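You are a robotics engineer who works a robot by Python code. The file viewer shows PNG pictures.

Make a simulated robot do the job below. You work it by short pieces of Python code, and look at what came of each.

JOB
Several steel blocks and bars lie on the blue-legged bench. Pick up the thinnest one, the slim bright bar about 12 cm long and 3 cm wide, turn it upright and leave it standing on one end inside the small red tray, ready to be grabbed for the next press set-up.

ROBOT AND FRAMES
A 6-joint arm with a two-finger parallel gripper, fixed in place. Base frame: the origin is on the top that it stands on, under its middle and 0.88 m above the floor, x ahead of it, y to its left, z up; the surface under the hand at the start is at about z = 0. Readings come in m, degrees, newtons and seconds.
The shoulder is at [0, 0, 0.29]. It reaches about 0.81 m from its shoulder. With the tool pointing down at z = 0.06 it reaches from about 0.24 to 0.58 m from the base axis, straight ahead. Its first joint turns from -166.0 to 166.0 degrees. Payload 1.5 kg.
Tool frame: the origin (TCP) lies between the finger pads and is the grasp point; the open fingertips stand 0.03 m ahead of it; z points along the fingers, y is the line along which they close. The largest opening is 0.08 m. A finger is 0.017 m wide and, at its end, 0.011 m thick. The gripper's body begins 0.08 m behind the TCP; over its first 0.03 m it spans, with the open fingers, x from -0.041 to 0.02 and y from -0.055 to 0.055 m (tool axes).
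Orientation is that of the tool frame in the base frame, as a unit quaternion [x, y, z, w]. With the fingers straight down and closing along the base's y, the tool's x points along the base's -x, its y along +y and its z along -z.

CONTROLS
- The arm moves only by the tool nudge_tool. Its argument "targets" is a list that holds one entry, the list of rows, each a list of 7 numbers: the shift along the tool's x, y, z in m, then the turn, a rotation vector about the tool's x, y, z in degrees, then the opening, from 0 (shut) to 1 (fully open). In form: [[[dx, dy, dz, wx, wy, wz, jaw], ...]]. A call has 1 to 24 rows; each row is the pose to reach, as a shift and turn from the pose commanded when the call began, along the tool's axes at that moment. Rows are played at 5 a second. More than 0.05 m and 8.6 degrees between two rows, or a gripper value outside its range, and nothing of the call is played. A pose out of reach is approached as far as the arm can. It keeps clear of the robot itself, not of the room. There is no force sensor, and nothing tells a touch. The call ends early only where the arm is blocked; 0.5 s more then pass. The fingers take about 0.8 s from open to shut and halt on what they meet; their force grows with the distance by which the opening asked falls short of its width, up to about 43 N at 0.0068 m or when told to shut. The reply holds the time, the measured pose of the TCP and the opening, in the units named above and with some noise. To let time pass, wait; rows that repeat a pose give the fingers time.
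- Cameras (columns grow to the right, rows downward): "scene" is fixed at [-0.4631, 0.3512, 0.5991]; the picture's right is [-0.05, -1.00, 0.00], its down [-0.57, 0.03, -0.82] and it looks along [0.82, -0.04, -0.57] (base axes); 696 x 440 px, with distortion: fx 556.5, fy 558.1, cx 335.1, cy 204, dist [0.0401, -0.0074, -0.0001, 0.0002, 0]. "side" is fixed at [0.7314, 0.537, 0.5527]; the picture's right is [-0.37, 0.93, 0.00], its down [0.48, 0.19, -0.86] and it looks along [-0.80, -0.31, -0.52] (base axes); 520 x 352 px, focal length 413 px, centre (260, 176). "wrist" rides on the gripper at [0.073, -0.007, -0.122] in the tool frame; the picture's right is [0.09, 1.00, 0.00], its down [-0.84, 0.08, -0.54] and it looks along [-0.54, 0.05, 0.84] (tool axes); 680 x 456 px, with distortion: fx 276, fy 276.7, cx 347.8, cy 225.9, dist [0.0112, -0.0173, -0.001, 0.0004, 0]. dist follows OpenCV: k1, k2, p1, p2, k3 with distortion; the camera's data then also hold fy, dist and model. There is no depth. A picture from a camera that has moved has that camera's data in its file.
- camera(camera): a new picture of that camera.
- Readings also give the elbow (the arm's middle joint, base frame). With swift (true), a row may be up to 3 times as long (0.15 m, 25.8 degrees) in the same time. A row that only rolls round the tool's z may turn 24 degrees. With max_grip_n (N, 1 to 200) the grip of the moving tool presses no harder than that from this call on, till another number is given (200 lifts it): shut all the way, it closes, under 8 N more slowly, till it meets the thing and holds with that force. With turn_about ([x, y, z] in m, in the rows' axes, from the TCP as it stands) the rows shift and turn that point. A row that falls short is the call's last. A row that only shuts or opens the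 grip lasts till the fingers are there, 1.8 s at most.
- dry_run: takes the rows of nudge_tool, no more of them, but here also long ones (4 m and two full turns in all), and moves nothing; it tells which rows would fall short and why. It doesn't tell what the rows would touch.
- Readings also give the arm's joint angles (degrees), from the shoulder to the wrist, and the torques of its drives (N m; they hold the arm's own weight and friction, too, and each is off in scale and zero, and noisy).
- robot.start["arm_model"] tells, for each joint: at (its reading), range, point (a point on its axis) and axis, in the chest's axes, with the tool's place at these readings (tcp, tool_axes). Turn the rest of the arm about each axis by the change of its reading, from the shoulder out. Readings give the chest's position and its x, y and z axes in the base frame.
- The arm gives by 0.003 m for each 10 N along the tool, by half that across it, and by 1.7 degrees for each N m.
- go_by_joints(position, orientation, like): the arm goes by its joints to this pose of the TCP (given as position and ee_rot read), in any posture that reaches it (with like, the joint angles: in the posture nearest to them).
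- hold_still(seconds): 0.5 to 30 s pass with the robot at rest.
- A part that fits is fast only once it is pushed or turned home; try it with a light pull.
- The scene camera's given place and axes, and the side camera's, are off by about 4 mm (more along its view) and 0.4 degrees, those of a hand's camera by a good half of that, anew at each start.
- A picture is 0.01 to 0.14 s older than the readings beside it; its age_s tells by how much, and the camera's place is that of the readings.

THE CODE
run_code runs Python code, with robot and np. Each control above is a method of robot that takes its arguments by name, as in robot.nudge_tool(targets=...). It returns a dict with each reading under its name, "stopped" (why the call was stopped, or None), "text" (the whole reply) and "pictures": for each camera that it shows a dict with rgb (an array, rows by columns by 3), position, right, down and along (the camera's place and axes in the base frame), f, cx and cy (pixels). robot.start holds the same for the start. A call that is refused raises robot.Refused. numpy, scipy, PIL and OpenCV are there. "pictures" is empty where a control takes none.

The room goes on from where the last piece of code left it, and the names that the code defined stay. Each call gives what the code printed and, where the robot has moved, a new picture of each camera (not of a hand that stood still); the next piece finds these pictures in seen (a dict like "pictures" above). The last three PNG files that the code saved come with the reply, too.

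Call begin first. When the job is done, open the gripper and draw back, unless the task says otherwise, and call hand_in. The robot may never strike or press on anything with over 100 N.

Request:
begin()

```text
The code runs in /workdir/runs/start0.
t: 0.0
position: [0.3407, 0.2263, 0.3575]
ee_rot: [0.002, 1.0, 0.001, 0.0]
gripper_width: 0.0799
joint angles: [-33.6, 19.1, 0.0, 73.1, -33.7, 106.3, 0.0]
joint torques: [-0.19, -8.08, 0.48, -4.88, -0.1, 0.0, -0.06]
elbow: [0.1042, 0.0691, 0.5617]
chest position: [0.0, -0.0005, 0.2891]
chest axes: [[1.0, 0.0, 0.0], [0.0, 1.0, 0.0], [0.0, 0.0, 1.0]]
at 0 s; pictures: scene, wrist, side
```

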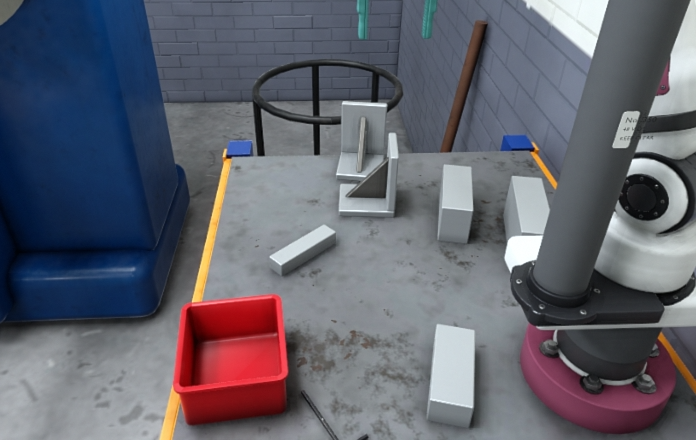

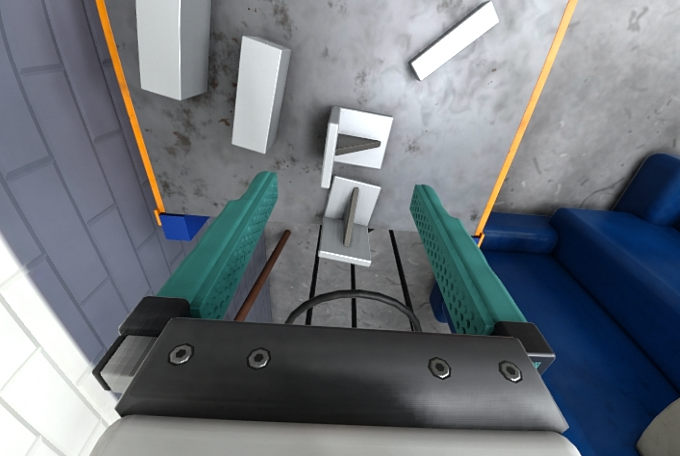

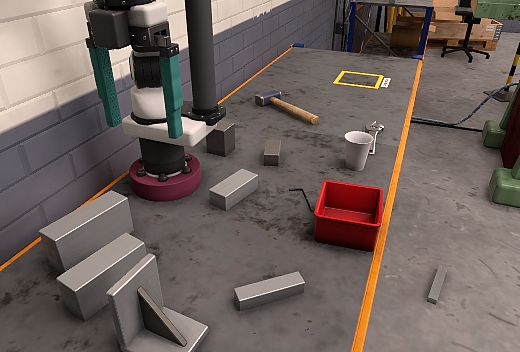

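```python
import numpy as np, cv2
from PIL import Image
s=robot.start
for k,v in s.items():
    if k!='pictures': print(k, v)
for n,p in s['pictures'].items():
    print(n,{k:v for k,v in p.items() if k!='rgb'})
    im=Image.fromarray(p['rgb']); im.resize((im.width*2,im.height*2),Image.LANCZOS).save(f'{n}0.png')
```

```text
stopped None
text t: 0.0
position: [0.3407, 0.2263, 0.3575]
ee_rot: [0.002, 1.0, 0.001, 0.0]
gripper_width: 0.0799
joint angles: [-33.6, 19.1, 0.0, 73.1, -33.7, 106.3, 0.0]
joint torques: [-0.19, -8.08, 0.48, -4.88, -0.1, 0.0, -0.06]
elbow: [0.1042, 0.0691, 0.5617]
chest position: [0.0, -0.0005, 0.2891]
chest axes: [[1.0, 0.0, 0.0], [0.0, 1.0, 0.0], [0.0, 0.0, 1.0]]
t 0.0
position [0.3407, 0.2263, 0.3575]
ee_rot [0.002, 1.0, 0.001, 0.0]
gripper_width 0.0799
joint angles [-33.6, 19.1, 0.0, 73.1, -33.7, 106.3, 0.0]
joint torques [-0.19, -8.08, 0.48, -4.88, -0.1, 0.0, -0.06]
elbow [0.1042, 0.0691, 0.5617]
chest position [0.0, -0.0005, 0.2891]
chest axes [[1.0, 0.0, 0.0], [0.0, 1.0, 0.0], [0.0, 0.0, 1.0]]
arm_model {'at': [-33.6, 19.1, 0.0, 73.12, -33.66, 106.33, 0.03], 'range': [[-164.0, 164.0], [-84.0, 118.0], [0.0, 0.0], [2.0, 147.0], [-164.0, 164.0], [-164.0, 164.0], [-172.0, 172.0]], 'point': [[0.0, 0.0, -0.1], [0.0, 0.0, 0.0], [0.0245, 0.0163, 0.0851], [0.1054, 0.07, 0.2737], [0.1809, 0.1202, 0.3002], [0.3394, 0.2255, 0.2929], [0.3394, 0.2256, 0.2229]], 'axis': [[0.0, 0.0, -1.0], [-0.5533, 0.833, 0.0], [0.0, 0.0, 0.0], [-0.5533, 0.833, 0.0], [0.8323, 0.5529, -0.0387], [0.002, 0.8666, -0.499], [-0.0001, 0.0013, -1.0]], 'slides': [False, False, False, False, False, False, False], 'tcp': [0.3394, 0.2258, 0.0679], 'tool_axes': [[-1.0, 0.0029, 0.0001], [0.0029, 1.0, 0.0013], [-0.0001, 0.0013, -1.0]]}
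scene {'position': array([-0.4631,  0.3512,  0.5991]), 'right': array([-0.0528, -0.9986,  0.    ]), 'down': array([-0.567 ,  0.03  , -0.8231]), 'along': array([ 0.822 , -0.0435, -0.5678]), 'f': 556.5, 'cx': 335.1, 'cy': 204.0, 'fy': 558.1, 'dist': array([ 0.0401, -0.0074, -0.0001,  0.0002,  0.    ]), 'model': 'radial', 'age_s': 0.047}
wrist {'position': array([0.269 , 0.2196, 0.4781]), 'right': array([-8.92e-02,  9.96e-01, -5.00e-04]), 'down': array([0.8369, 0.0752, 0.5421]), 'along': array([ 0.5399,  0.0479, -0.8403]), 'f': 276.0, 'cx': 347.8, 'cy': 225.9, 'fy': 276.7, 'dist': array([ 0.0112, -0.0173, -0.001 ,  0.0004,  0.    ]), 'model': 'radial', 'age_s': 0.034}
side {'position': array([0.7314, 0.537 , 0.5527]), 'right': array([-0.3668,  0.9303,  0.    ]), 'down': array([ 0.481 ,  0.1897, -0.8559]), 'along': array([-0.7963, -0.3139, -0.5171]), 'f': 412.8, 'cx': 260.0, 'cy': 176.0, 'age_s': 0.043}
at 0 s; pictures: scene0.png, wrist0.png, side0.png
```

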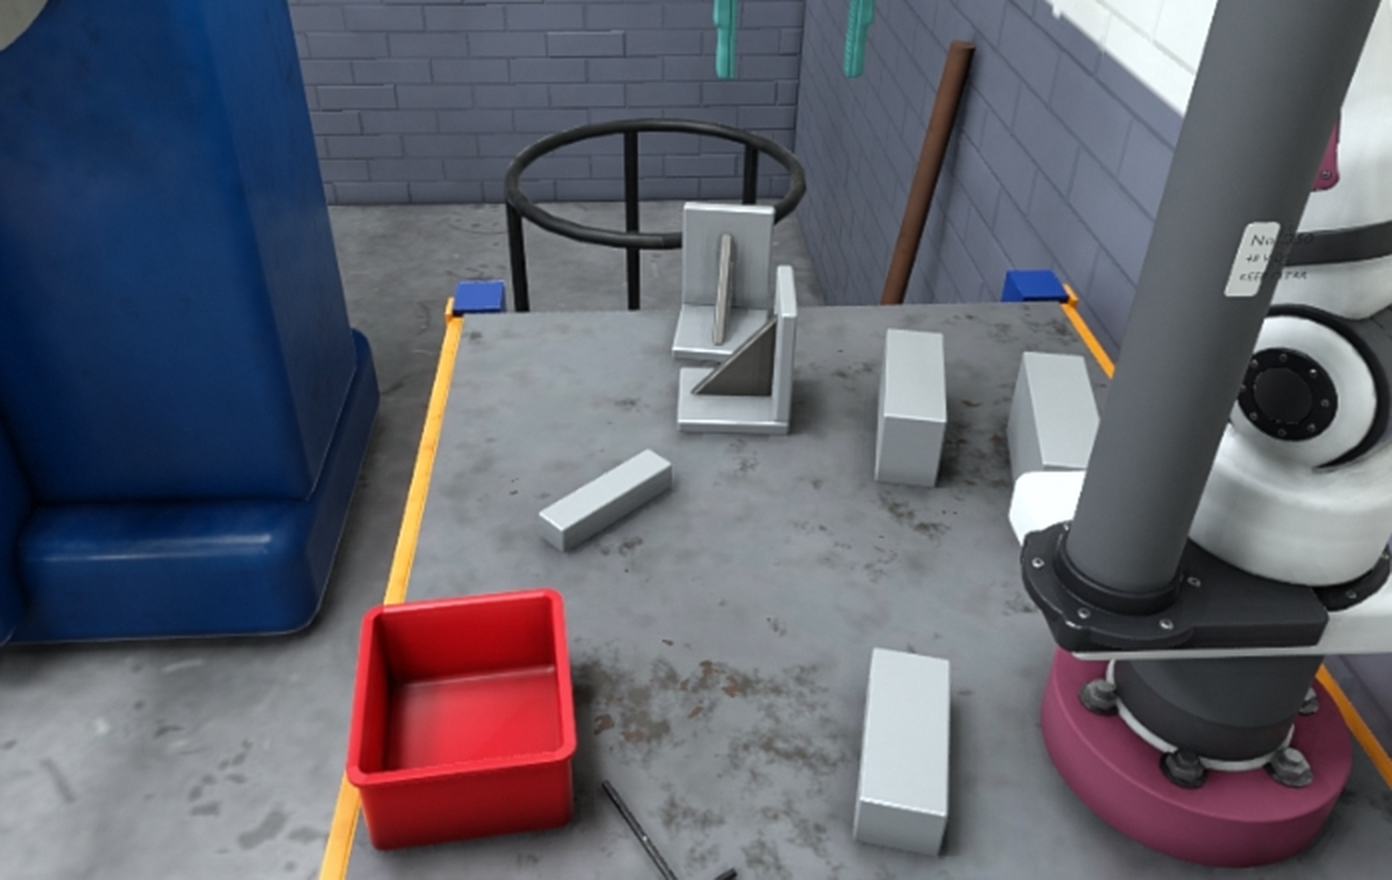

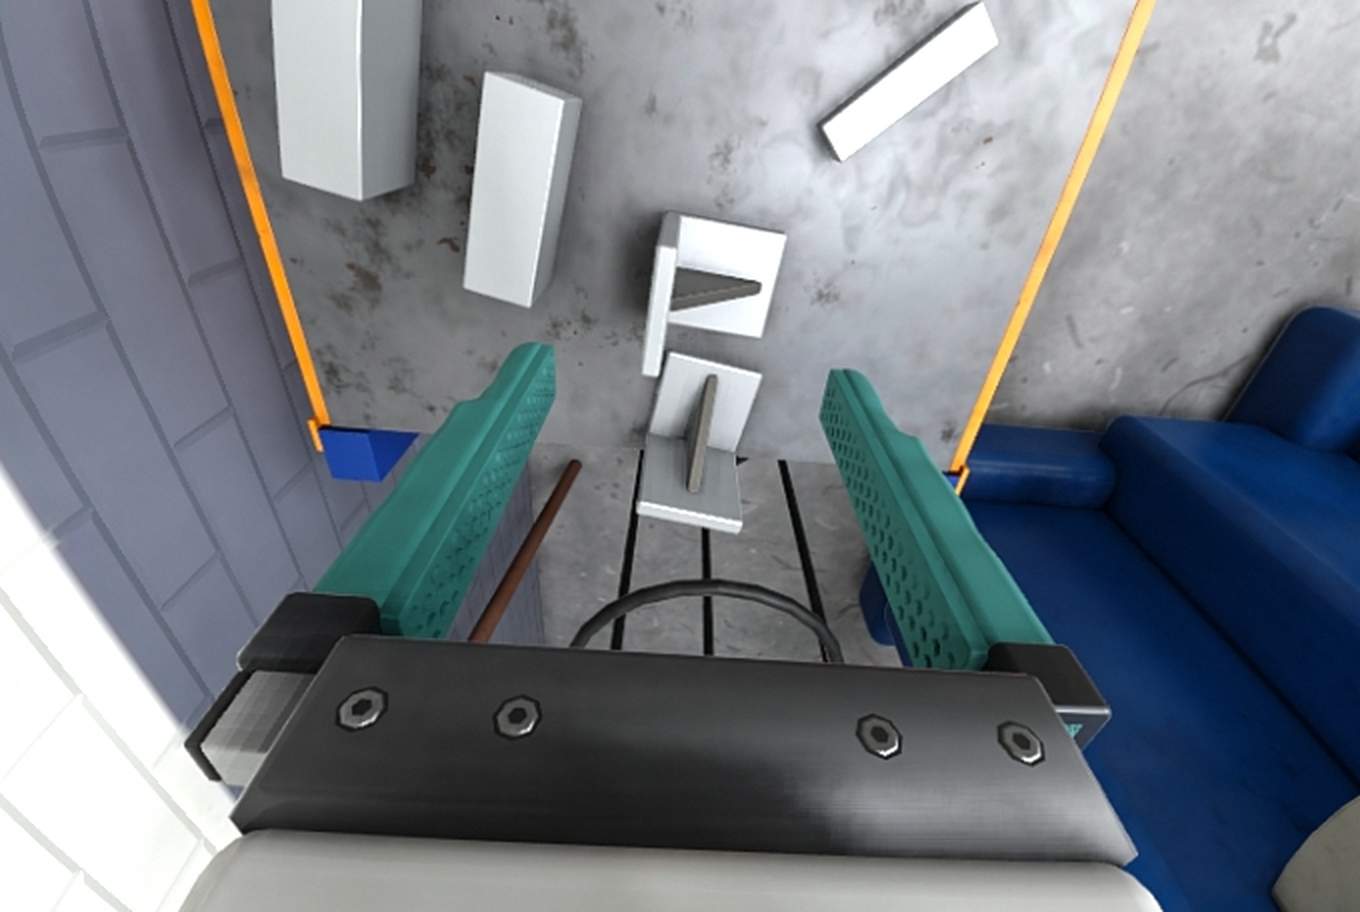

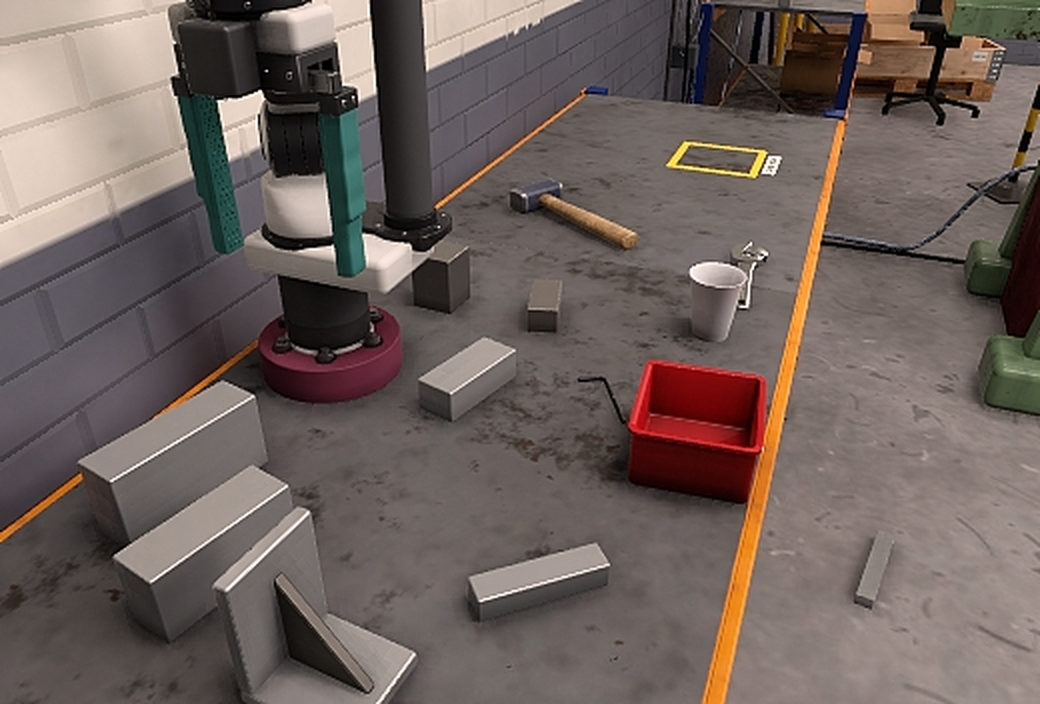

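```python
from scipy.spatial.transform import Rotation as Rot
np.set_printoptions(precision=4,suppress=True,linewidth=150)
def Kd(p):
    K=np.array([[p['f'],0,p['cx']],[0,p.get('fy',p['f']),p['cy']],[0,0,1.]])
    return K,np.array(p.get('dist',np.zeros(5)),float)
def Rc(p): return np.array([p['right'],p['down'],p['along']]).T
def ray(p,u,v):
    K,d=Kd(p)
    x=cv2.undistortPoints(np.array([[[u,v]]],float),K,d)[0,0]
    r=Rc(p)@np.array([x[0],x[1],1.]); return np.array(p['position']),r/np.linalg.norm(r)
def onz(p,u,v,z=0):
    o,r=ray(p,u,v); return o+r*(z-o[2])/r[2]
def proj(p,P):
    K,d=Kd(p); P=np.atleast_2d(P)
    Pc=(P-p['position'])@Rc(p)
    return cv2.projectPoints(Pc.astype(float),np.zeros(3),np.zeros(3),K,d)[0][:,0]
def tri(obs):
    A=np.zeros((3,3));b=np.zeros(3);rs=[]
    for p,u,v in obs:
        o,r=ray(p,u,v);M=np.eye(3)-np.outer(r,r);A+=M;b+=M@o;rs.append((o,M))
    X=np.linalg.solve(A,b); return X,[round(float(np.linalg.norm(M@(X-o))),4) for o,M in rs]
P0=s['pictures'];sc,wr,sd=P0['scene'],P0['wrist'],P0['side']
def h(u,v): return ((u+.5)/2-.5,(v+.5)/2-.5)
# bar top corners
print(tri([(sc,*h(540,514)),(wr,*h(998,41)),(sd,*h(609,563))]))
print(tri([(sc,*h(563,530)),(wr,*h(982,3)),(sd,*h(597,543))]))
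print(tri([(sc,*h(672,464)),(wr,*h(822,126)),(sd,*h(468,577))]))
print(tri([(sc,*h(649,450)),(wr,*h(841,160)),(sd,*h(478,598))]))
print('bottom',onz(sc,*h(564,551)),onz(sc,*h(672,484)),onz(sd,*h(479,621)),onz(sd,*h(608,583)))
#tray rim
print(tri([(sc,*h(366,609)),(sd,*h(762,453))]))
print(tri([(sc,*h(560,590)),(sd,*h(628,431))]))
print(tri([(sc,*h(575,758)),(sd,*h(648,360))]))
print(tri([(sc,*h(347,782)),(sd,*h(767,376))]))
print(onz(sc,*h(375,850)),onz(sc,*h(571,824)),onz(sd,*h(630,484)),onz(sd,*h(747,501)))
def crop(p,box,name,k=5):
    im=Image.fromarray(p['rgb']).crop(box); im.resize((im.width*k,im.height*k),Image.BICUBIC).save(name)
crop(sc,(160,210,360,440),'a.png',5);crop(sd,(220,160,420,330),'b.png',6)
```

```text
(array([0.2218, 0.4174, 0.0268]), [0.0019, 0.0027, 0.001])
(array([0.2027, 0.3998, 0.0263]), [0.0009, 0.0025, 0.002])
(array([0.2807, 0.3104, 0.0273]), [0.0011, 0.0016, 0.0012])
(array([0.3001, 0.3286, 0.0285]), [0.0012, 0.0017, 0.0008])
bottom [0.209 0.401 0.   ] [0.2899 0.3102 0.    ] [0.2996 0.3293 0.    ] [0.219  0.4183 0.    ]
(array([0.0781, 0.5231, 0.0725]), [0.0005, 0.0005])
(array([0.0897, 0.3966, 0.0717]), [0.0001, 0.0001])
(array([-0.047 ,  0.3833,  0.0713]), [0.0008, 0.0008])
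(array([-0.0579,  0.5101,  0.0737]), [0.0003, 0.0003])
[-0.0504  0.5069  0.    ] [-0.0396  0.3901  0.    ] [0.0815 0.4014 0.    ] [0.0639 0.5168 0.    ]
at 0 s; pictures: a.png, b.png
```

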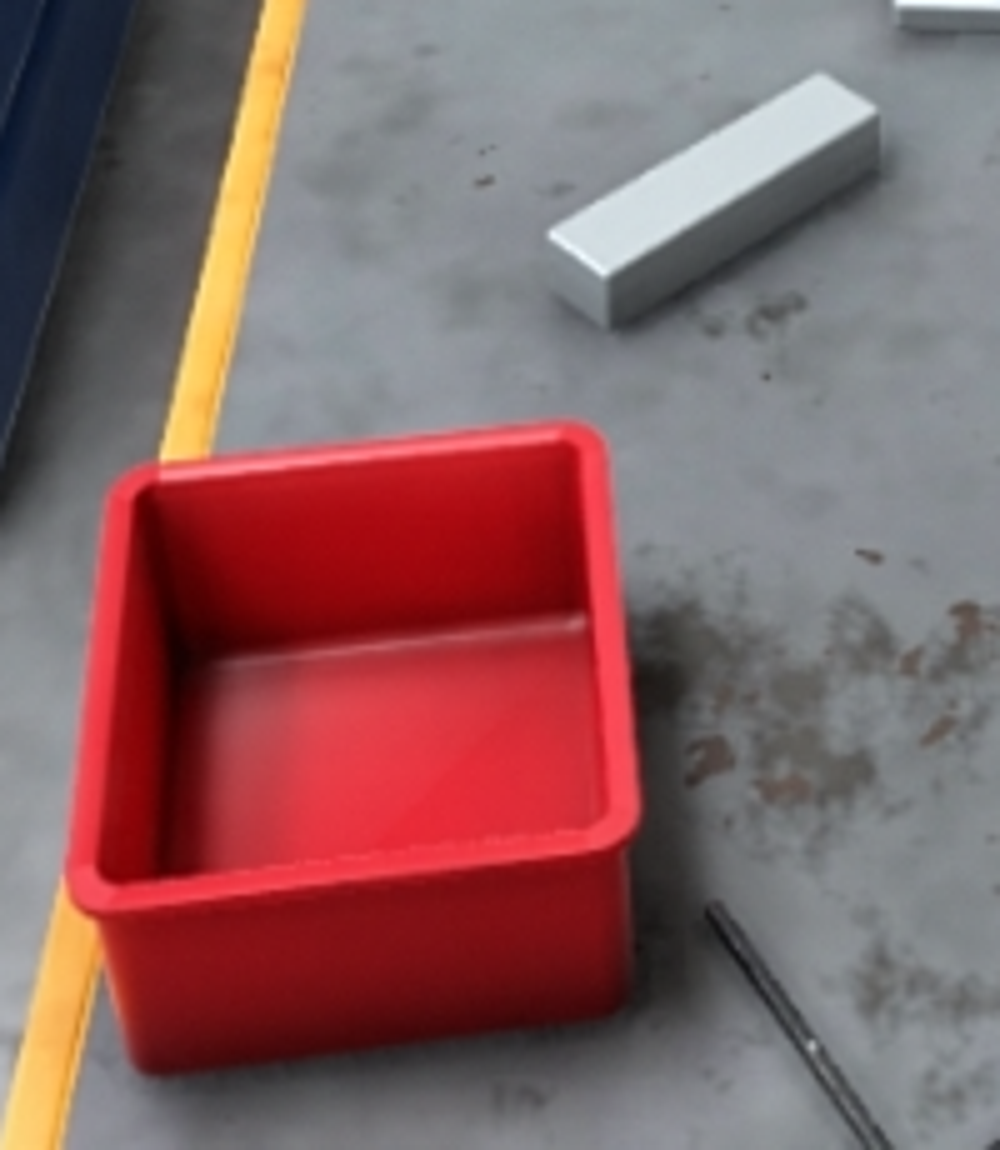

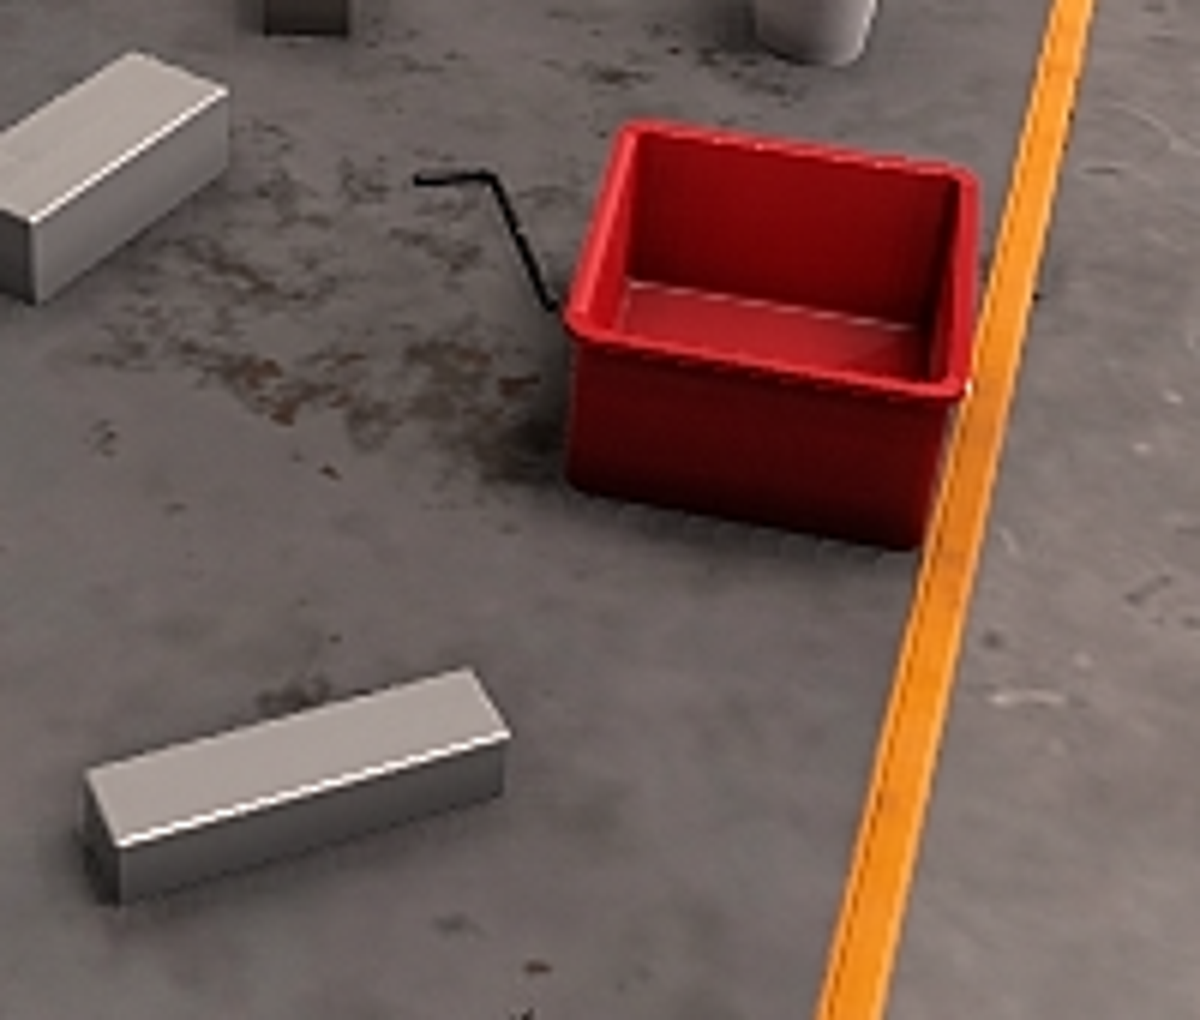

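```python
print('post base',tri([(sc,*h(1125,565)),(sd,*h(410,212))]))
print('angle plate', tri([(sc,*h(785,268)),(sd,*h(218,588))]), onz(sc,*h(678,432)),onz(sc,*h(789,433)))
print('cup',onz(sd,*h(711,332)))
print('block',onz(sc,*h(853,840)),onz(sc,*h(940,855)),tri([(sc,*h(873,649)),(sd,*h(452,396))]))
print('dark',onz(sd,*h(528,331)),onz(sd,*h(557,332)),onz(sd,*h(449,313)), tri([(sd,*h(528,311)),(sd,*h(528,311))]) if False else '')
am=s['arm_model']
def fk(q,all=False):
    R=np.eye(3);t=np.zeros(3);pts=[]
    for i in range(7):
        p=np.array(am['point'][i]);a=np.array(am['axis'][i])
        pts.append(R@p+t+[0,0,0.289])
        if np.linalg.norm(a)<.5: continue
        Ri=Rot.from_rotvec(a/np.linalg.norm(a)*np.radians(q[i]-am['at'][i])).as_matrix()
        t=R@(p-Ri@p)+t;R=R@Ri
    P=R@np.array(am['tcp'])+t+[0,0,0.289];Rt=R@np.array(am['tool_axes']).T
    return (P,Rt,pts) if all else (P,Rt)
from scipy.optimize import least_squares
idx=[0,1,3,4,5,6]
def ik(P,R,q0):
    def f(x):
        q=np.zeros(7);q[idx]=x;p,r=fk(q)
        return np.r_[(p-P)*5,Rot.from_matrix(r@R.T).as_rotvec()]
    r=least_squares(f,np.array(q0)[idx]);q=np.zeros(7);q[idx]=r.x;return q,r.cost
def ori(az,tilt):
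    # tool z = h*sin(tilt) - up*cos(tilt); tool x = h*cos(tilt)+up*sin(tilt), h at azimuth az
    a,t=np.radians([az,tilt]);hh=np.array([np.cos(a),np.sin(a),0]);up=np.array([0,0,1.])
    z=hh*np.sin(t)-up*np.cos(t);x=hh*np.cos(t)+up*np.sin(t)
    return np.array([x,np.cross(z,x),z]).T
print(ori(180,0))
q0=np.array(am['at'])
for name,P,az,t in [('pick cam up, lean +y',[.245,.37,.03],-48.8,45),('pick cam down, lean +y',[.245,.37,.03],131.2,-45),('pick cam up lean -y',[.26,.355,.03],131.2,45),
                    ('place cam down',[.016,.45,.085],-84,-45),('place cam up',[.016,.45,.085],96,45),('place cam up',[.016,.45,.085],131,45),('place cam up',[.016,.45,.085],186,45)]:
    print(name,az,t,ik(np.array(P),ori(az,t),q0))
```

```text
post base (array([-0.0463,  0.0951,  0.2046]), [0.0005, 0.0005])
angle plate (array([0.4379, 0.2001, 0.1273]), [0.001, 0.001]) [0.366  0.3006 0.    ] [0.359  0.1989 0.    ]
cup [-0.2639  0.4211  0.    ]
block [-0.0593  0.2194  0.    ] [-0.0716  0.1695  0.    ] (array([0.0553, 0.1883, 0.0397]), [0.0008, 0.0008])
dark [-0.1758  0.1903  0.    ] [-0.1876  0.2277  0.    ] [-0.1828  0.0686  0.    ] 
[[-1.  0. -0.]
 [ 0.  1.  0.]
 [ 0.  0. -1.]]
pick cam up, lean +y -48.8 45 (array([-74.0192,  69.259 ,   0.    ,  66.0923, -64.7508,  91.2578, -64.4824]), np.float64(3.037284486987564e-14))
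pick cam down, lean +y 131.2 -45 (array([-74.0211,  69.2648,   0.    ,  66.0846, -64.7505,  91.2607, 115.5162]), np.float64(1.2094593325412171e-14))
pick cam up lean -y 131.2 45 (array([-32.8329,  58.6801,   0.    ,  92.278 ,  40.588 ,  64.9033,  18.0692]), np.float64(4.861224766436599e-16))
place cam down -84 -45 (array([-83.6198,  36.8596,   0.    , 130.7172,  -6.3527, -38.2291,  14.6978]), np.float64(4.742617629279255e-26))
place cam up 96 45 (array([ -83.6184,   36.8584,    0.    ,  130.6835, -206.0246,   38.1972,  355.0554]), np.float64(6.744771824988307e-26))
place cam up 131 45 (array([-69.9675,  41.4791,   0.    , 117.1385,  84.0202,  44.6858,  19.258 ]), np.float64(1.5688918299614724e-15))
place cam up 186 45 (array([-69.5338,  59.6417,   0.    ,  73.7803,  14.5626,  89.4706,  15.9253]), np.float64(1.8536565478090375e-14))
at 0 s; pictures: none, as the robot has not moved
```

```python
cmdP=np.array(s['position']);cmdR=Rot.from_quat(s['ee_rot']).as_matrix();jaw=1.0
def row(P,R,j,P0=None,R0=None):
    P0=cmdP if P0 is None else P0;R0=cmdR if R0 is None else R0
    return [*map(float,R0.T@(np.array(P)-P0)),*map(float,Rot.from_matrix(R0.T@R).as_rotvec(degrees=True)),float(j)]
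def dry(poses):
    try:
        r=robot.dry_run(targets=[[row(P,R,jaw) for P,R in poses]]);print(r['text'])
    except robot.Refused as e: print('refused',e)
print('A');dry([([.245,.37,.25],ori(131.2,0)),([.245,.37,.15],ori(131.2,-45)),([.245,.37,.03],ori(131.2,-45)),([.245,.37,.25],ori(131.2,-45)),([.2,.4,.25],ori(131.2,0)),([.15,.42,.25],ori(131.2,45)),([.016,.453,.22],ori(131.2,45)),([.016,.453,.085],ori(131.2,45))])
print('B');dry([([.245,.37,.25],ori(131.2,0)),([.245,.37,.15],ori(131.2,45)),([.245,.37,.03],ori(131.2,45)),([.245,.37,.25],ori(131.2,45)),([.2,.4,.25],ori(131.2,0)),([.15,.42,.25],ori(131.2,-45))])
print('C');dry([([.245,.37,.25],ori(131.2,0)),([.15,.42,.25],ori(131.2,45)),([.016,.453,.22],ori(96,45)),([.016,.453,.085],ori(96,45))])
print('D');dry([([.245,.37,.25],ori(131.2,0)),([.15,.42,.25],ori(131.2,45)),([.016,.453,.22],ori(186,45)),([.016,.453,.085],ori(186,45))])
```

```text
A
every row is in reach
B
every row is in reach
C
would fall short: row 3, 4 (row 3: the arm would meet the robot's body; short by 0.031 m and 7.0 degrees; another posture of the arm reaches the last pose)
D
every row is in reach
at 0 s; pictures: scene, wrist, side
```

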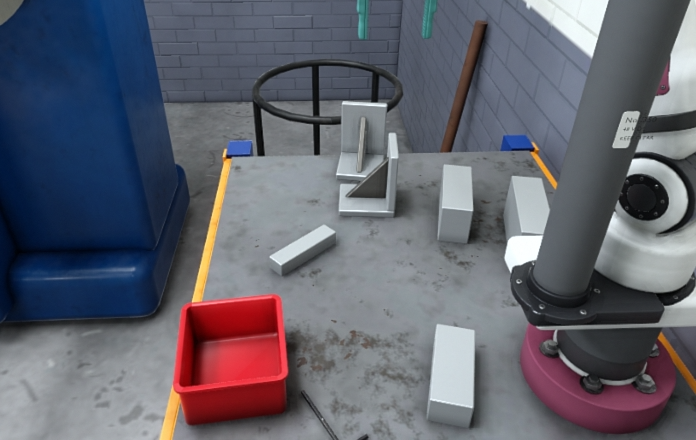

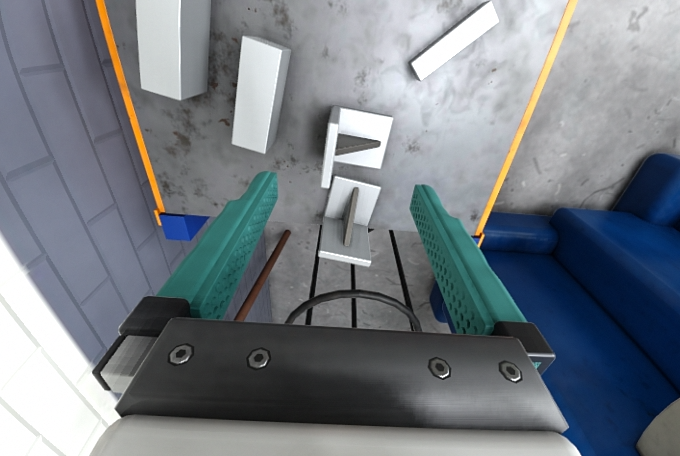

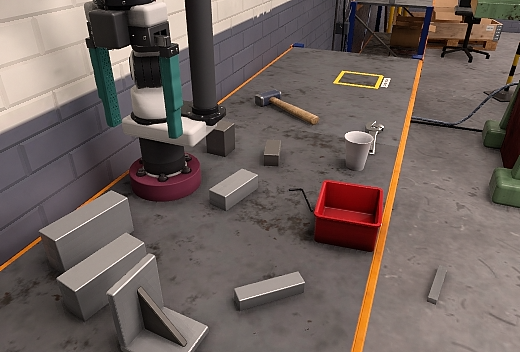

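```python
from scipy.spatial.transform import Slerp
last=None
def show(r):
    R=Rot.from_quat(r['ee_rot']).as_matrix()
    print('t',r['t'],'pos',r['position'],'dpos',np.array(r['position'])-cmdP,'drot(base)',Rot.from_matrix(R@cmdR.T).as_rotvec(degrees=True).round(2),'w',r['gripper_width'],'stop',r['stopped'])
    print('   q',r['joint angles'],'tau',r['joint torques'])
def move(P,R=None,j=None,ds=0.025,da=5.,ease=True,**kw):
    global cmdP,cmdR,jaw,last
    P=np.array(P,float);R=cmdR if R is None else R;j=jaw if j is None else j
    ang=np.degrees(Rot.from_matrix(cmdR.T@R).magnitude());d=np.linalg.norm(P-cmdP)
    n=max(1,int(np.ceil(max(d/ds,ang/da)*(1.57 if ease else 1))))
    sl=Slerp([0,1],Rot.from_matrix([cmdR,R]));Ps=cmdP.copy();j0=jaw
    u=np.arange(1,n+1)/n
    if ease: u=(1-np.cos(np.pi*u))/2
    poses=[(Ps+(P-Ps)*x,sl(min(x,1)).as_matrix(),j0+(j-j0)*x) for x in u]
    for i in range(0,n,24):
        ch=poses[i:i+24]
        r=robot.nudge_tool(targets=[[row(*c) for c in ch]],**kw)
        cmdP,cmdR,jaw=ch[-1][0].copy(),ch[-1][1].copy(),float(min(1,max(0,ch[-1][2])));last=r
        if r['stopped']:
            print(r['text']);show(r);raise RuntimeError('stopped')
    show(r);return r
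AZ=-48.8
dry([([.27,.34,.27],ori(245,0)),([.235,.383,.2],ori(AZ,0)),([.23,.39,.15],ori(AZ,45)),([.24,.377,.03],ori(AZ,45)),([.24,.377,.22],ori(AZ,45)),([.2,.4,.25],ori(AZ,0)),([.15,.42,.22],ori(AZ,-45)),([.016,.453,.2],ori(AZ+15,-45)),([.016,.453,.085],ori(AZ+15,-45))])
r=move([.235,.383,.2],ori(AZ,0),da=8)
print(r['text'],r['pictures'].keys())
```

```text
every row is in reach
t 6.2 pos [0.2334, 0.3816, 0.1998] dpos [-0.0016 -0.0014 -0.0002] drot(base) [-0.1   0.05  0.28] w 0.0799 stop None
   q [-58.6, 32.4, 0.0, 84.9, -20.8, 74.0, -93.4] tau [-0.1, -9.42, 0.53, -4.15, -0.05, -0.09, -0.04]
t: 6.2
position: [0.2334, 0.3816, 0.1998]
ee_rot: [0.912, -0.411, 0.0, 0.001]
gripper_width: 0.0799
joint angles: [-58.6, 32.4, 0.0, 84.9, -20.8, 74.0, -93.4]
joint torques: [-0.1, -9.42, 0.53, -4.15, -0.05, -0.09, -0.04]
elbow: [0.0942, 0.1562, 0.5273]
joints allow a turn about the tool's z of: [260.0, -80.0]
chest position: [0.0, -0.0005, 0.2891]
chest axes: [[1.0, 0.0, 0.0], [0.0, 1.0, 0.0], [0.0, 0.0, 1.0]] dict_keys([])
at 6 s; pictures: scene, wrist, side
```

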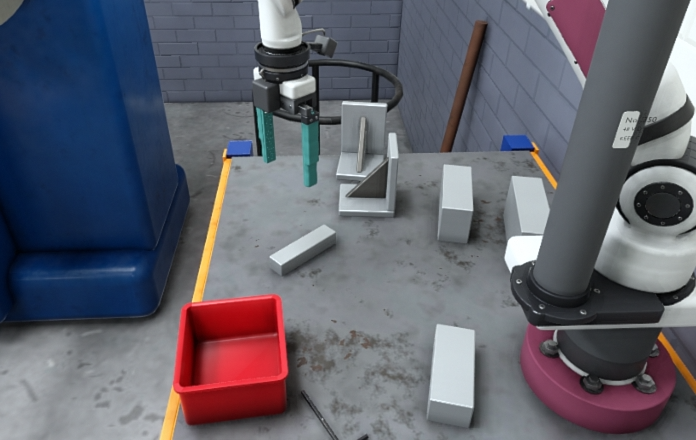

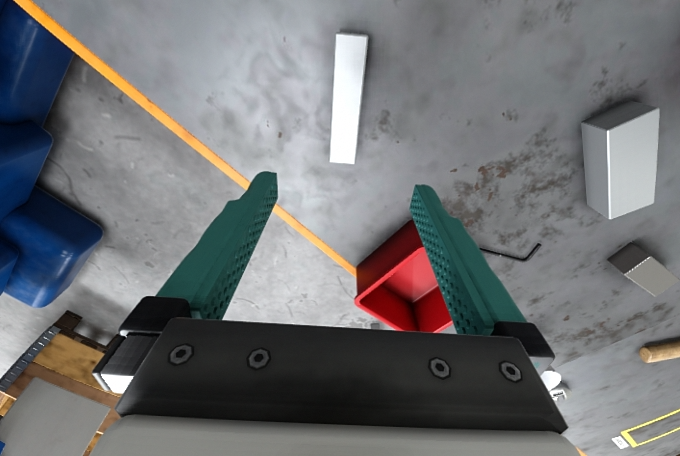

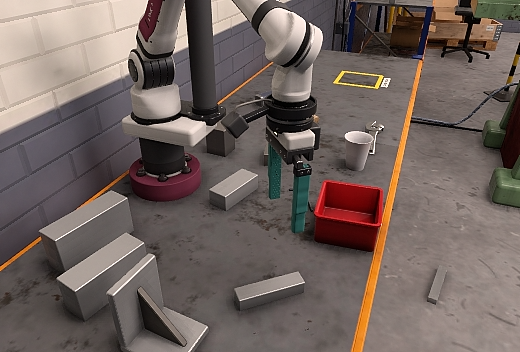

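```python
W1=seen['wrist']
def bar_quad(p,seed,thr=215):
    g=p['rgb'].min(2).astype(np.uint8);m=(g>thr).astype(np.uint8)
    n,l=cv2.connectedComponents(m);mm=(l==l[seed[1],seed[0]]).astype(np.uint8)
    c=max(cv2.findContours(mm,cv2.RETR_EXTERNAL,cv2.CHAIN_APPROX_NONE)[0],key=len)[:,0]
    return c
c=bar_quad(W1,(347,100))
X=np.array([onz(W1,u,v,0.027) for u,v in c])
print(cv2.minAreaRect((X[:,:2]*1000).astype(np.float32)))
crop(W1,(290,15,410,180),'a.png',6)
C=np.array([.2513,.364,0]);dv=np.array([np.cos(np.radians(AZ)),np.sin(np.radians(AZ)),0])
Rg=ori(AZ,45)
G=C-dv*0.022+[0,0,0.031]
print(G)
r=move(G+[0,0,0.09]-Rg[:,2]*0.01,Rg)
```

```text
((253.134521484375, 366.2889404296875), (26.803068161010742, 115.25101470947266), 41.95331573486328)
[0.2368 0.3806 0.031 ]
t 9.5 pos [0.2317, 0.3844, 0.1278] dpos [-0.0005 -0.0015 -0.0003] drot(base) [ 0.1   0.16 -0.03] w 0.0799 stop None
   q [-75.9, 58.4, 0.0, 66.0, -68.2, 104.0, -75.5] tau [-0.17, -11.37, 0.29, -3.33, -0.63, 0.1, -0.04]
at 10 s; pictures: scene, wrist, side, a.png
```

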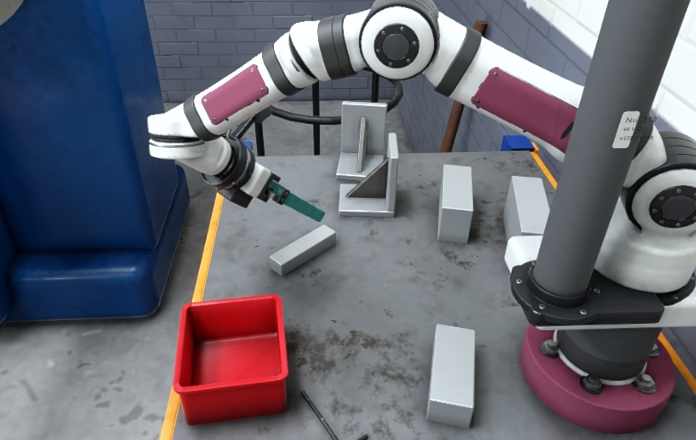

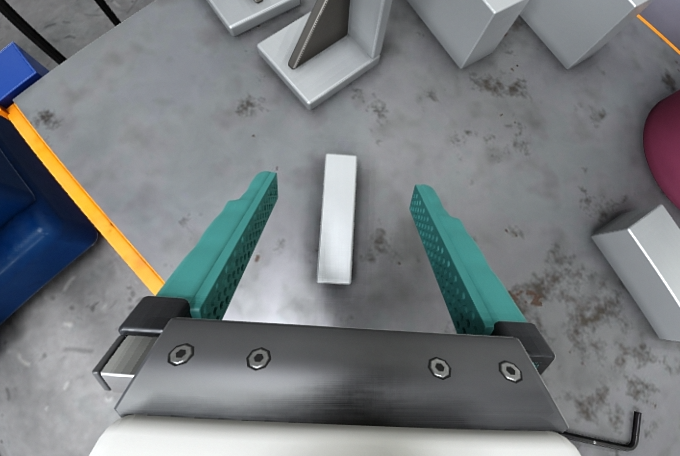

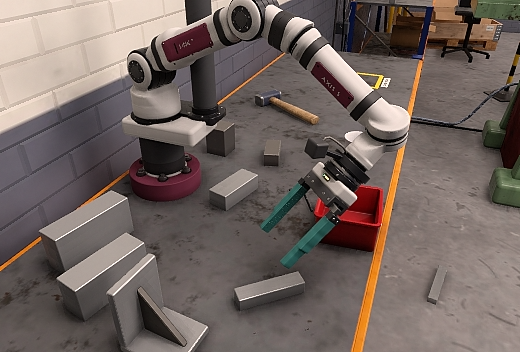

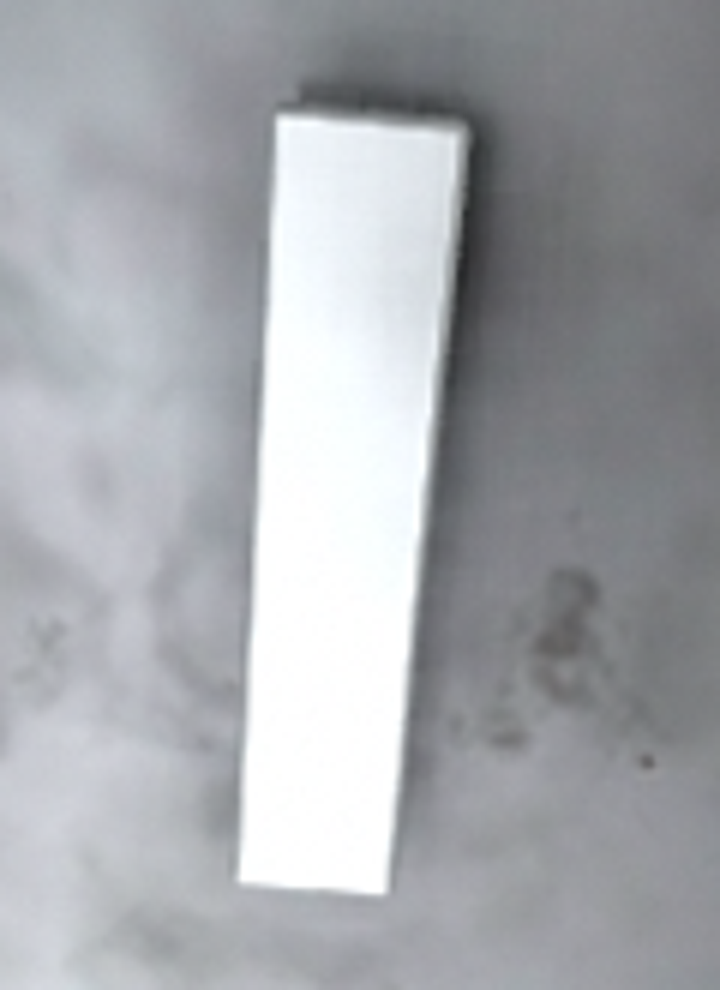

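```python
W2=seen['wrist']
cs2=[(326,154),(357,155.5),(351.5,284),(317.5,282.5)]
cs1=[(290+(276+.5)/6-.5,15+113/6-.5),(290+468/6-.5,15+122/6-.5),(290+389/6-.5,15+894/6-.5),(290+238/6-.5,15+884/6-.5)]
for a,b in zip(cs1,cs2): print(onz(W1,*a,.027),onz(W2,*b,.027),tri([(W1,*a),(W2,*b)]))
print(np.mean([onz(W2,*b,.027) for b in cs2],0))
r=move(G+[0.001,0.001,0.03],Rg)
```

```text
[0.3021 0.3321 0.027 ] [0.3001 0.3337 0.027 ] (array([0.3023, 0.3319, 0.0215]), [0.0002, 0.0002])
[0.2822 0.3125 0.027 ] [0.2792 0.3136 0.027 ] (array([0.2815, 0.3116, 0.0209]), [0.0008, 0.0008])
[0.2043 0.3996 0.027 ] [0.2002 0.4006 0.027 ] (array([0.2007, 0.4009, 0.0179]), [0.0013, 0.0013])
[0.2248 0.4185 0.027 ] [0.2214 0.42   0.027 ] (array([0.2223, 0.4207, 0.0177]), [0.0007, 0.0007])
[0.2503 0.367  0.027 ]
t 10.8 pos [0.2367, 0.3784, 0.0613] dpos [-0.0011 -0.0032  0.0003] drot(base) [-0.06  0.07 -0.09] w 0.0799 stop None
   q [-75.1, 66.4, 0.0, 64.8, -65.6, 96.3, -68.5] tau [-0.33, -12.11, 0.32, -3.23, -0.49, 0.17, -0.01]
at 11 s; pictures: scene, wrist, side
```

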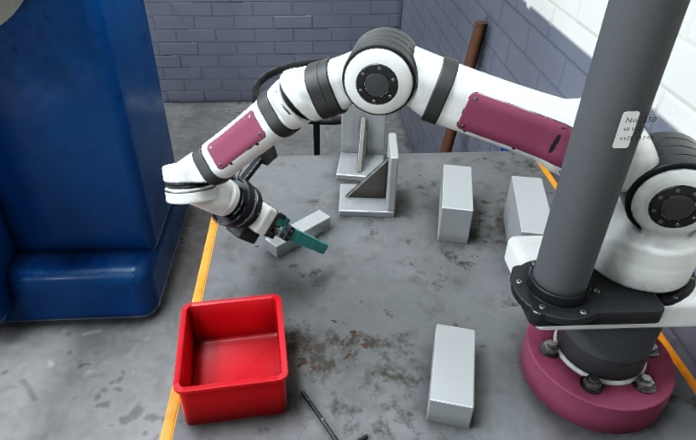

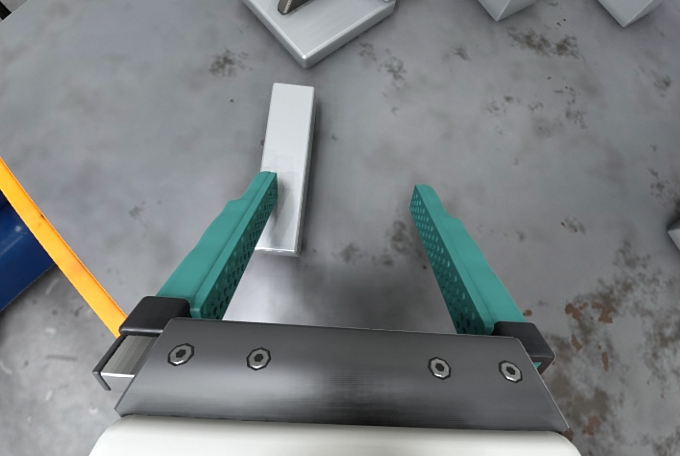

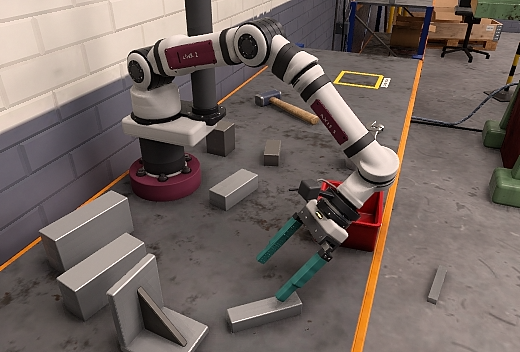

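```python
S3={k:v for k,v in seen.items()}
r=move(G+[0.001,0.001,0.09],Rg)
A={c:robot.camera(camera=c)['pictures'][c] for c in ['scene','side','wrist']}
r=robot.hold_still(seconds=2);show(r)
B={c:robot.camera(camera=c)['pictures'][c] for c in ['scene','side','wrist']}
for c in A: print(c,(np.abs(A[c]['rgb'].astype(int)-B[c]['rgb']).max(2)>40).sum())
crop(B['wrist'],(220,90,400,290),'a.png',5);crop(B['scene'],(240,180,360,290),'b.png',8);crop(B['side'],(210,260,330,345),'c.png',8)
```

```text
t 12.1 pos [0.2352, 0.3795, 0.1202] dpos [-0.0026 -0.0021 -0.0008] drot(base) [0.16 0.13 0.11] w 0.0799 stop None
   q [-75.3, 58.9, 0.0, 67.0, -67.5, 101.8, -74.0] tau [-0.14, -11.2, 0.43, -4.01, -0.65, 0.11, -0.03]
t 14.1 pos [0.2357, 0.3798, 0.1201] dpos [-0.0021 -0.0018 -0.0009] drot(base) [0.06 0.18 0.07] w 0.0799 stop None
   q [-75.3, 59.1, 0.0, 66.7, -67.6, 102.1, -74.2] tau [-0.26, -11.05, 0.34, -3.79, -0.59, 0.1, -0.07]
scene 1973
side 1092
wrist 468
at 14 s; pictures: scene, wrist, side, a.png, b.png, c.png
```

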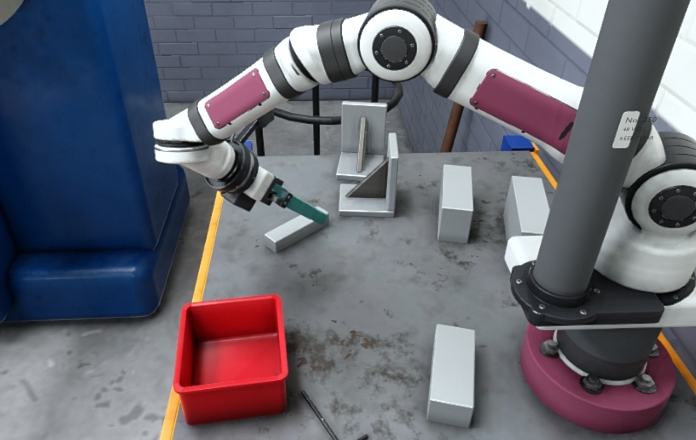

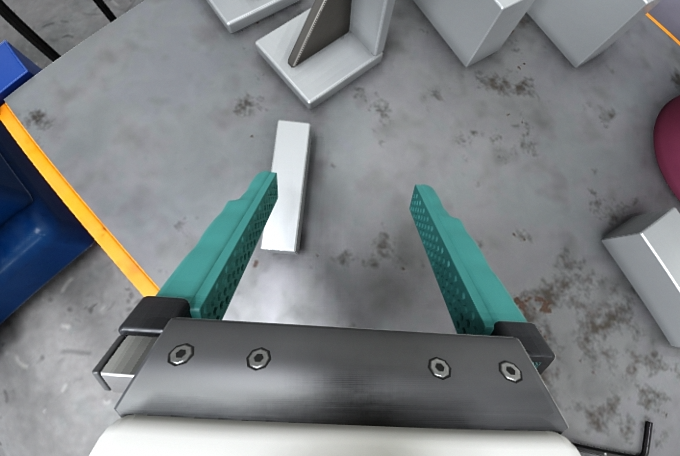

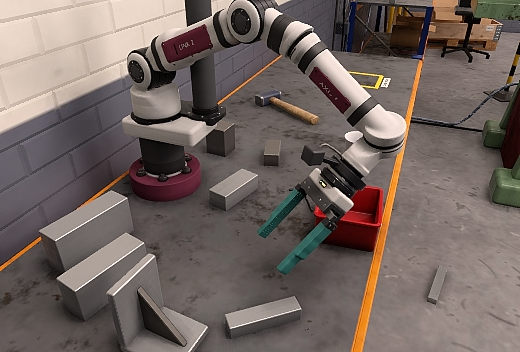

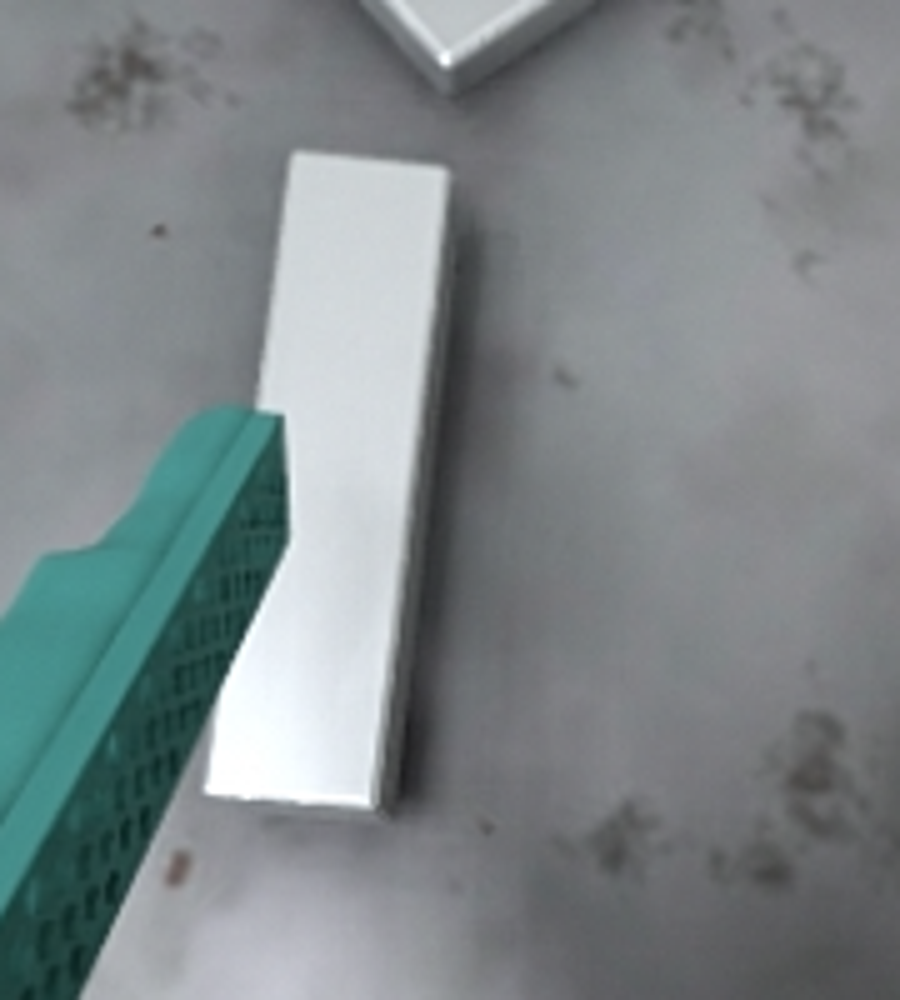

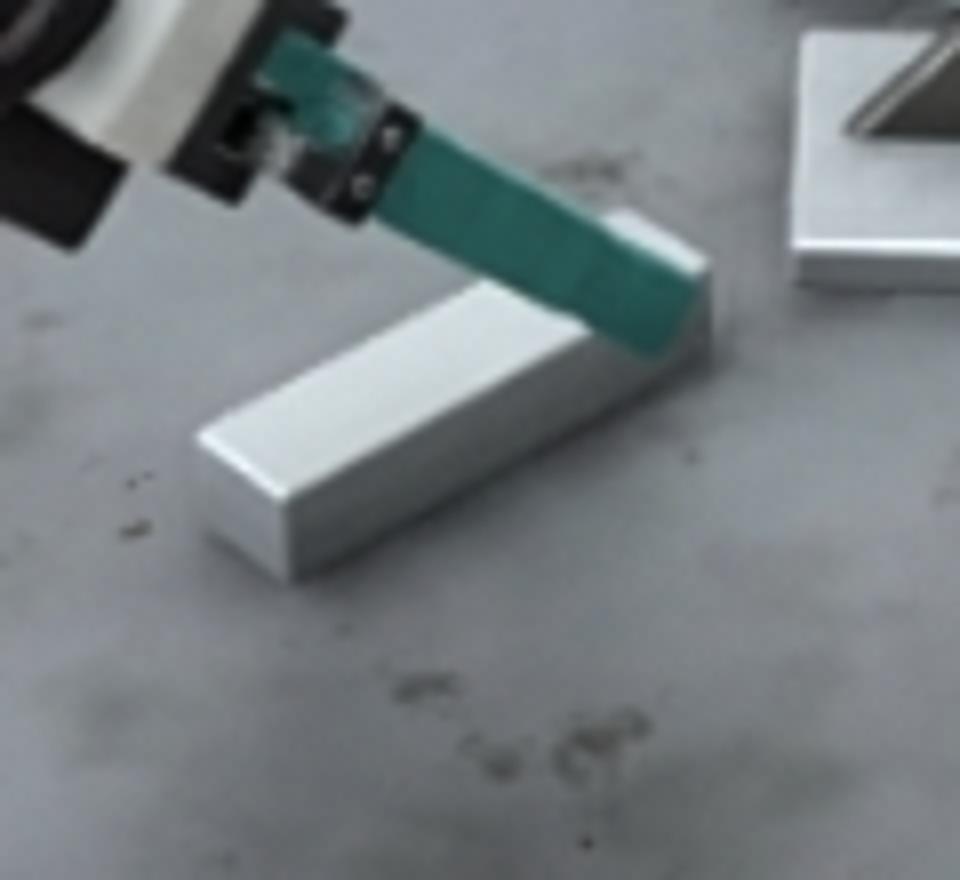

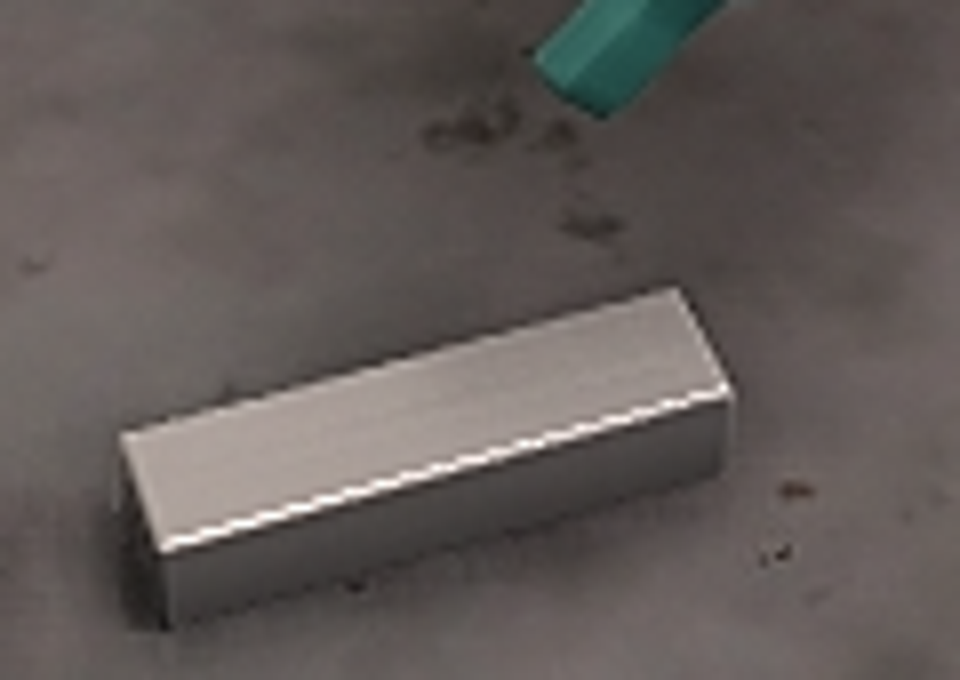

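```python
def cp(box,k,u,v): return (box[0]+(u+.5)/k-.5,box[1]+(v+.5)/k-.5)
bw,bs,bd=(220,90),(240,180),(210,260)
w4=[cp(bw,5,292,151),cp(bw,5,450,168),cp(bw,5,377,808),cp(bw,5,204,793)]
d4=[cp(bd,8,163,550),cp(bd,8,120,437),cp(bd,8,678,288),cp(bd,8,735,392)]
s4=[cp(bs,8,626,207),cp(bs,8,711,265),cp(bs,8,286,497),cp(bs,8,194,437)]
T=[]
for a,b,c in zip(w4,d4,s4):
    x=tri([(B['wrist'],*a),(B['side'],*b),(B['scene'],*c)]);T.append(x[0]);print(x,onz(B['wrist'],*a,.027))
T=np.array(T);Xw=np.array([onz(B['wrist'],*a,.026) for a in w4])
for X in (T,Xw):
    d=(X[0]+X[1]-X[2]-X[3])/2;print(X.mean(0),np.degrees(np.arctan2(d[1],d[0])),np.linalg.norm(d))
r=robot.hold_still(seconds=3)
B2={c:robot.camera(camera=c)['pictures'][c] for c in ['scene','side','wrist']}
print((np.abs(B['side']['rgb'][285:345,215:310].astype(int)-B2['side']['rgb'][285:345,215:310]).max(2)>30).sum(),(np.abs(B['side']['rgb'][285:345,215:310].astype(int)-A['side']['rgb'][285:345,215:310]).max(2)>30).sum())
```

```text
(array([0.3576, 0.3404, 0.0277]), [0.0027, 0.0005, 0.0026]) [0.3556 0.3423 0.027 ]
(array([0.3359, 0.3216, 0.027 ]), [0.0025, 0.0008, 0.0019]) [0.3339 0.3237 0.027 ]
(array([0.2588, 0.412 , 0.0279]), [0.0012, 0.0008, 0.0012]) [0.2577 0.4124 0.027 ]
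(array([0.2803, 0.431 , 0.0275]), [0.0013, 0.0008, 0.0011]) [0.2792 0.4307 0.027 ]
[0.3081 0.3763 0.0275] -49.518654413234174 0.11896963425492985
[0.307  0.3771 0.026 ] -49.23191612111261 0.11739739782528345
0 0
at 17 s; pictures: scene, wrist, side
```

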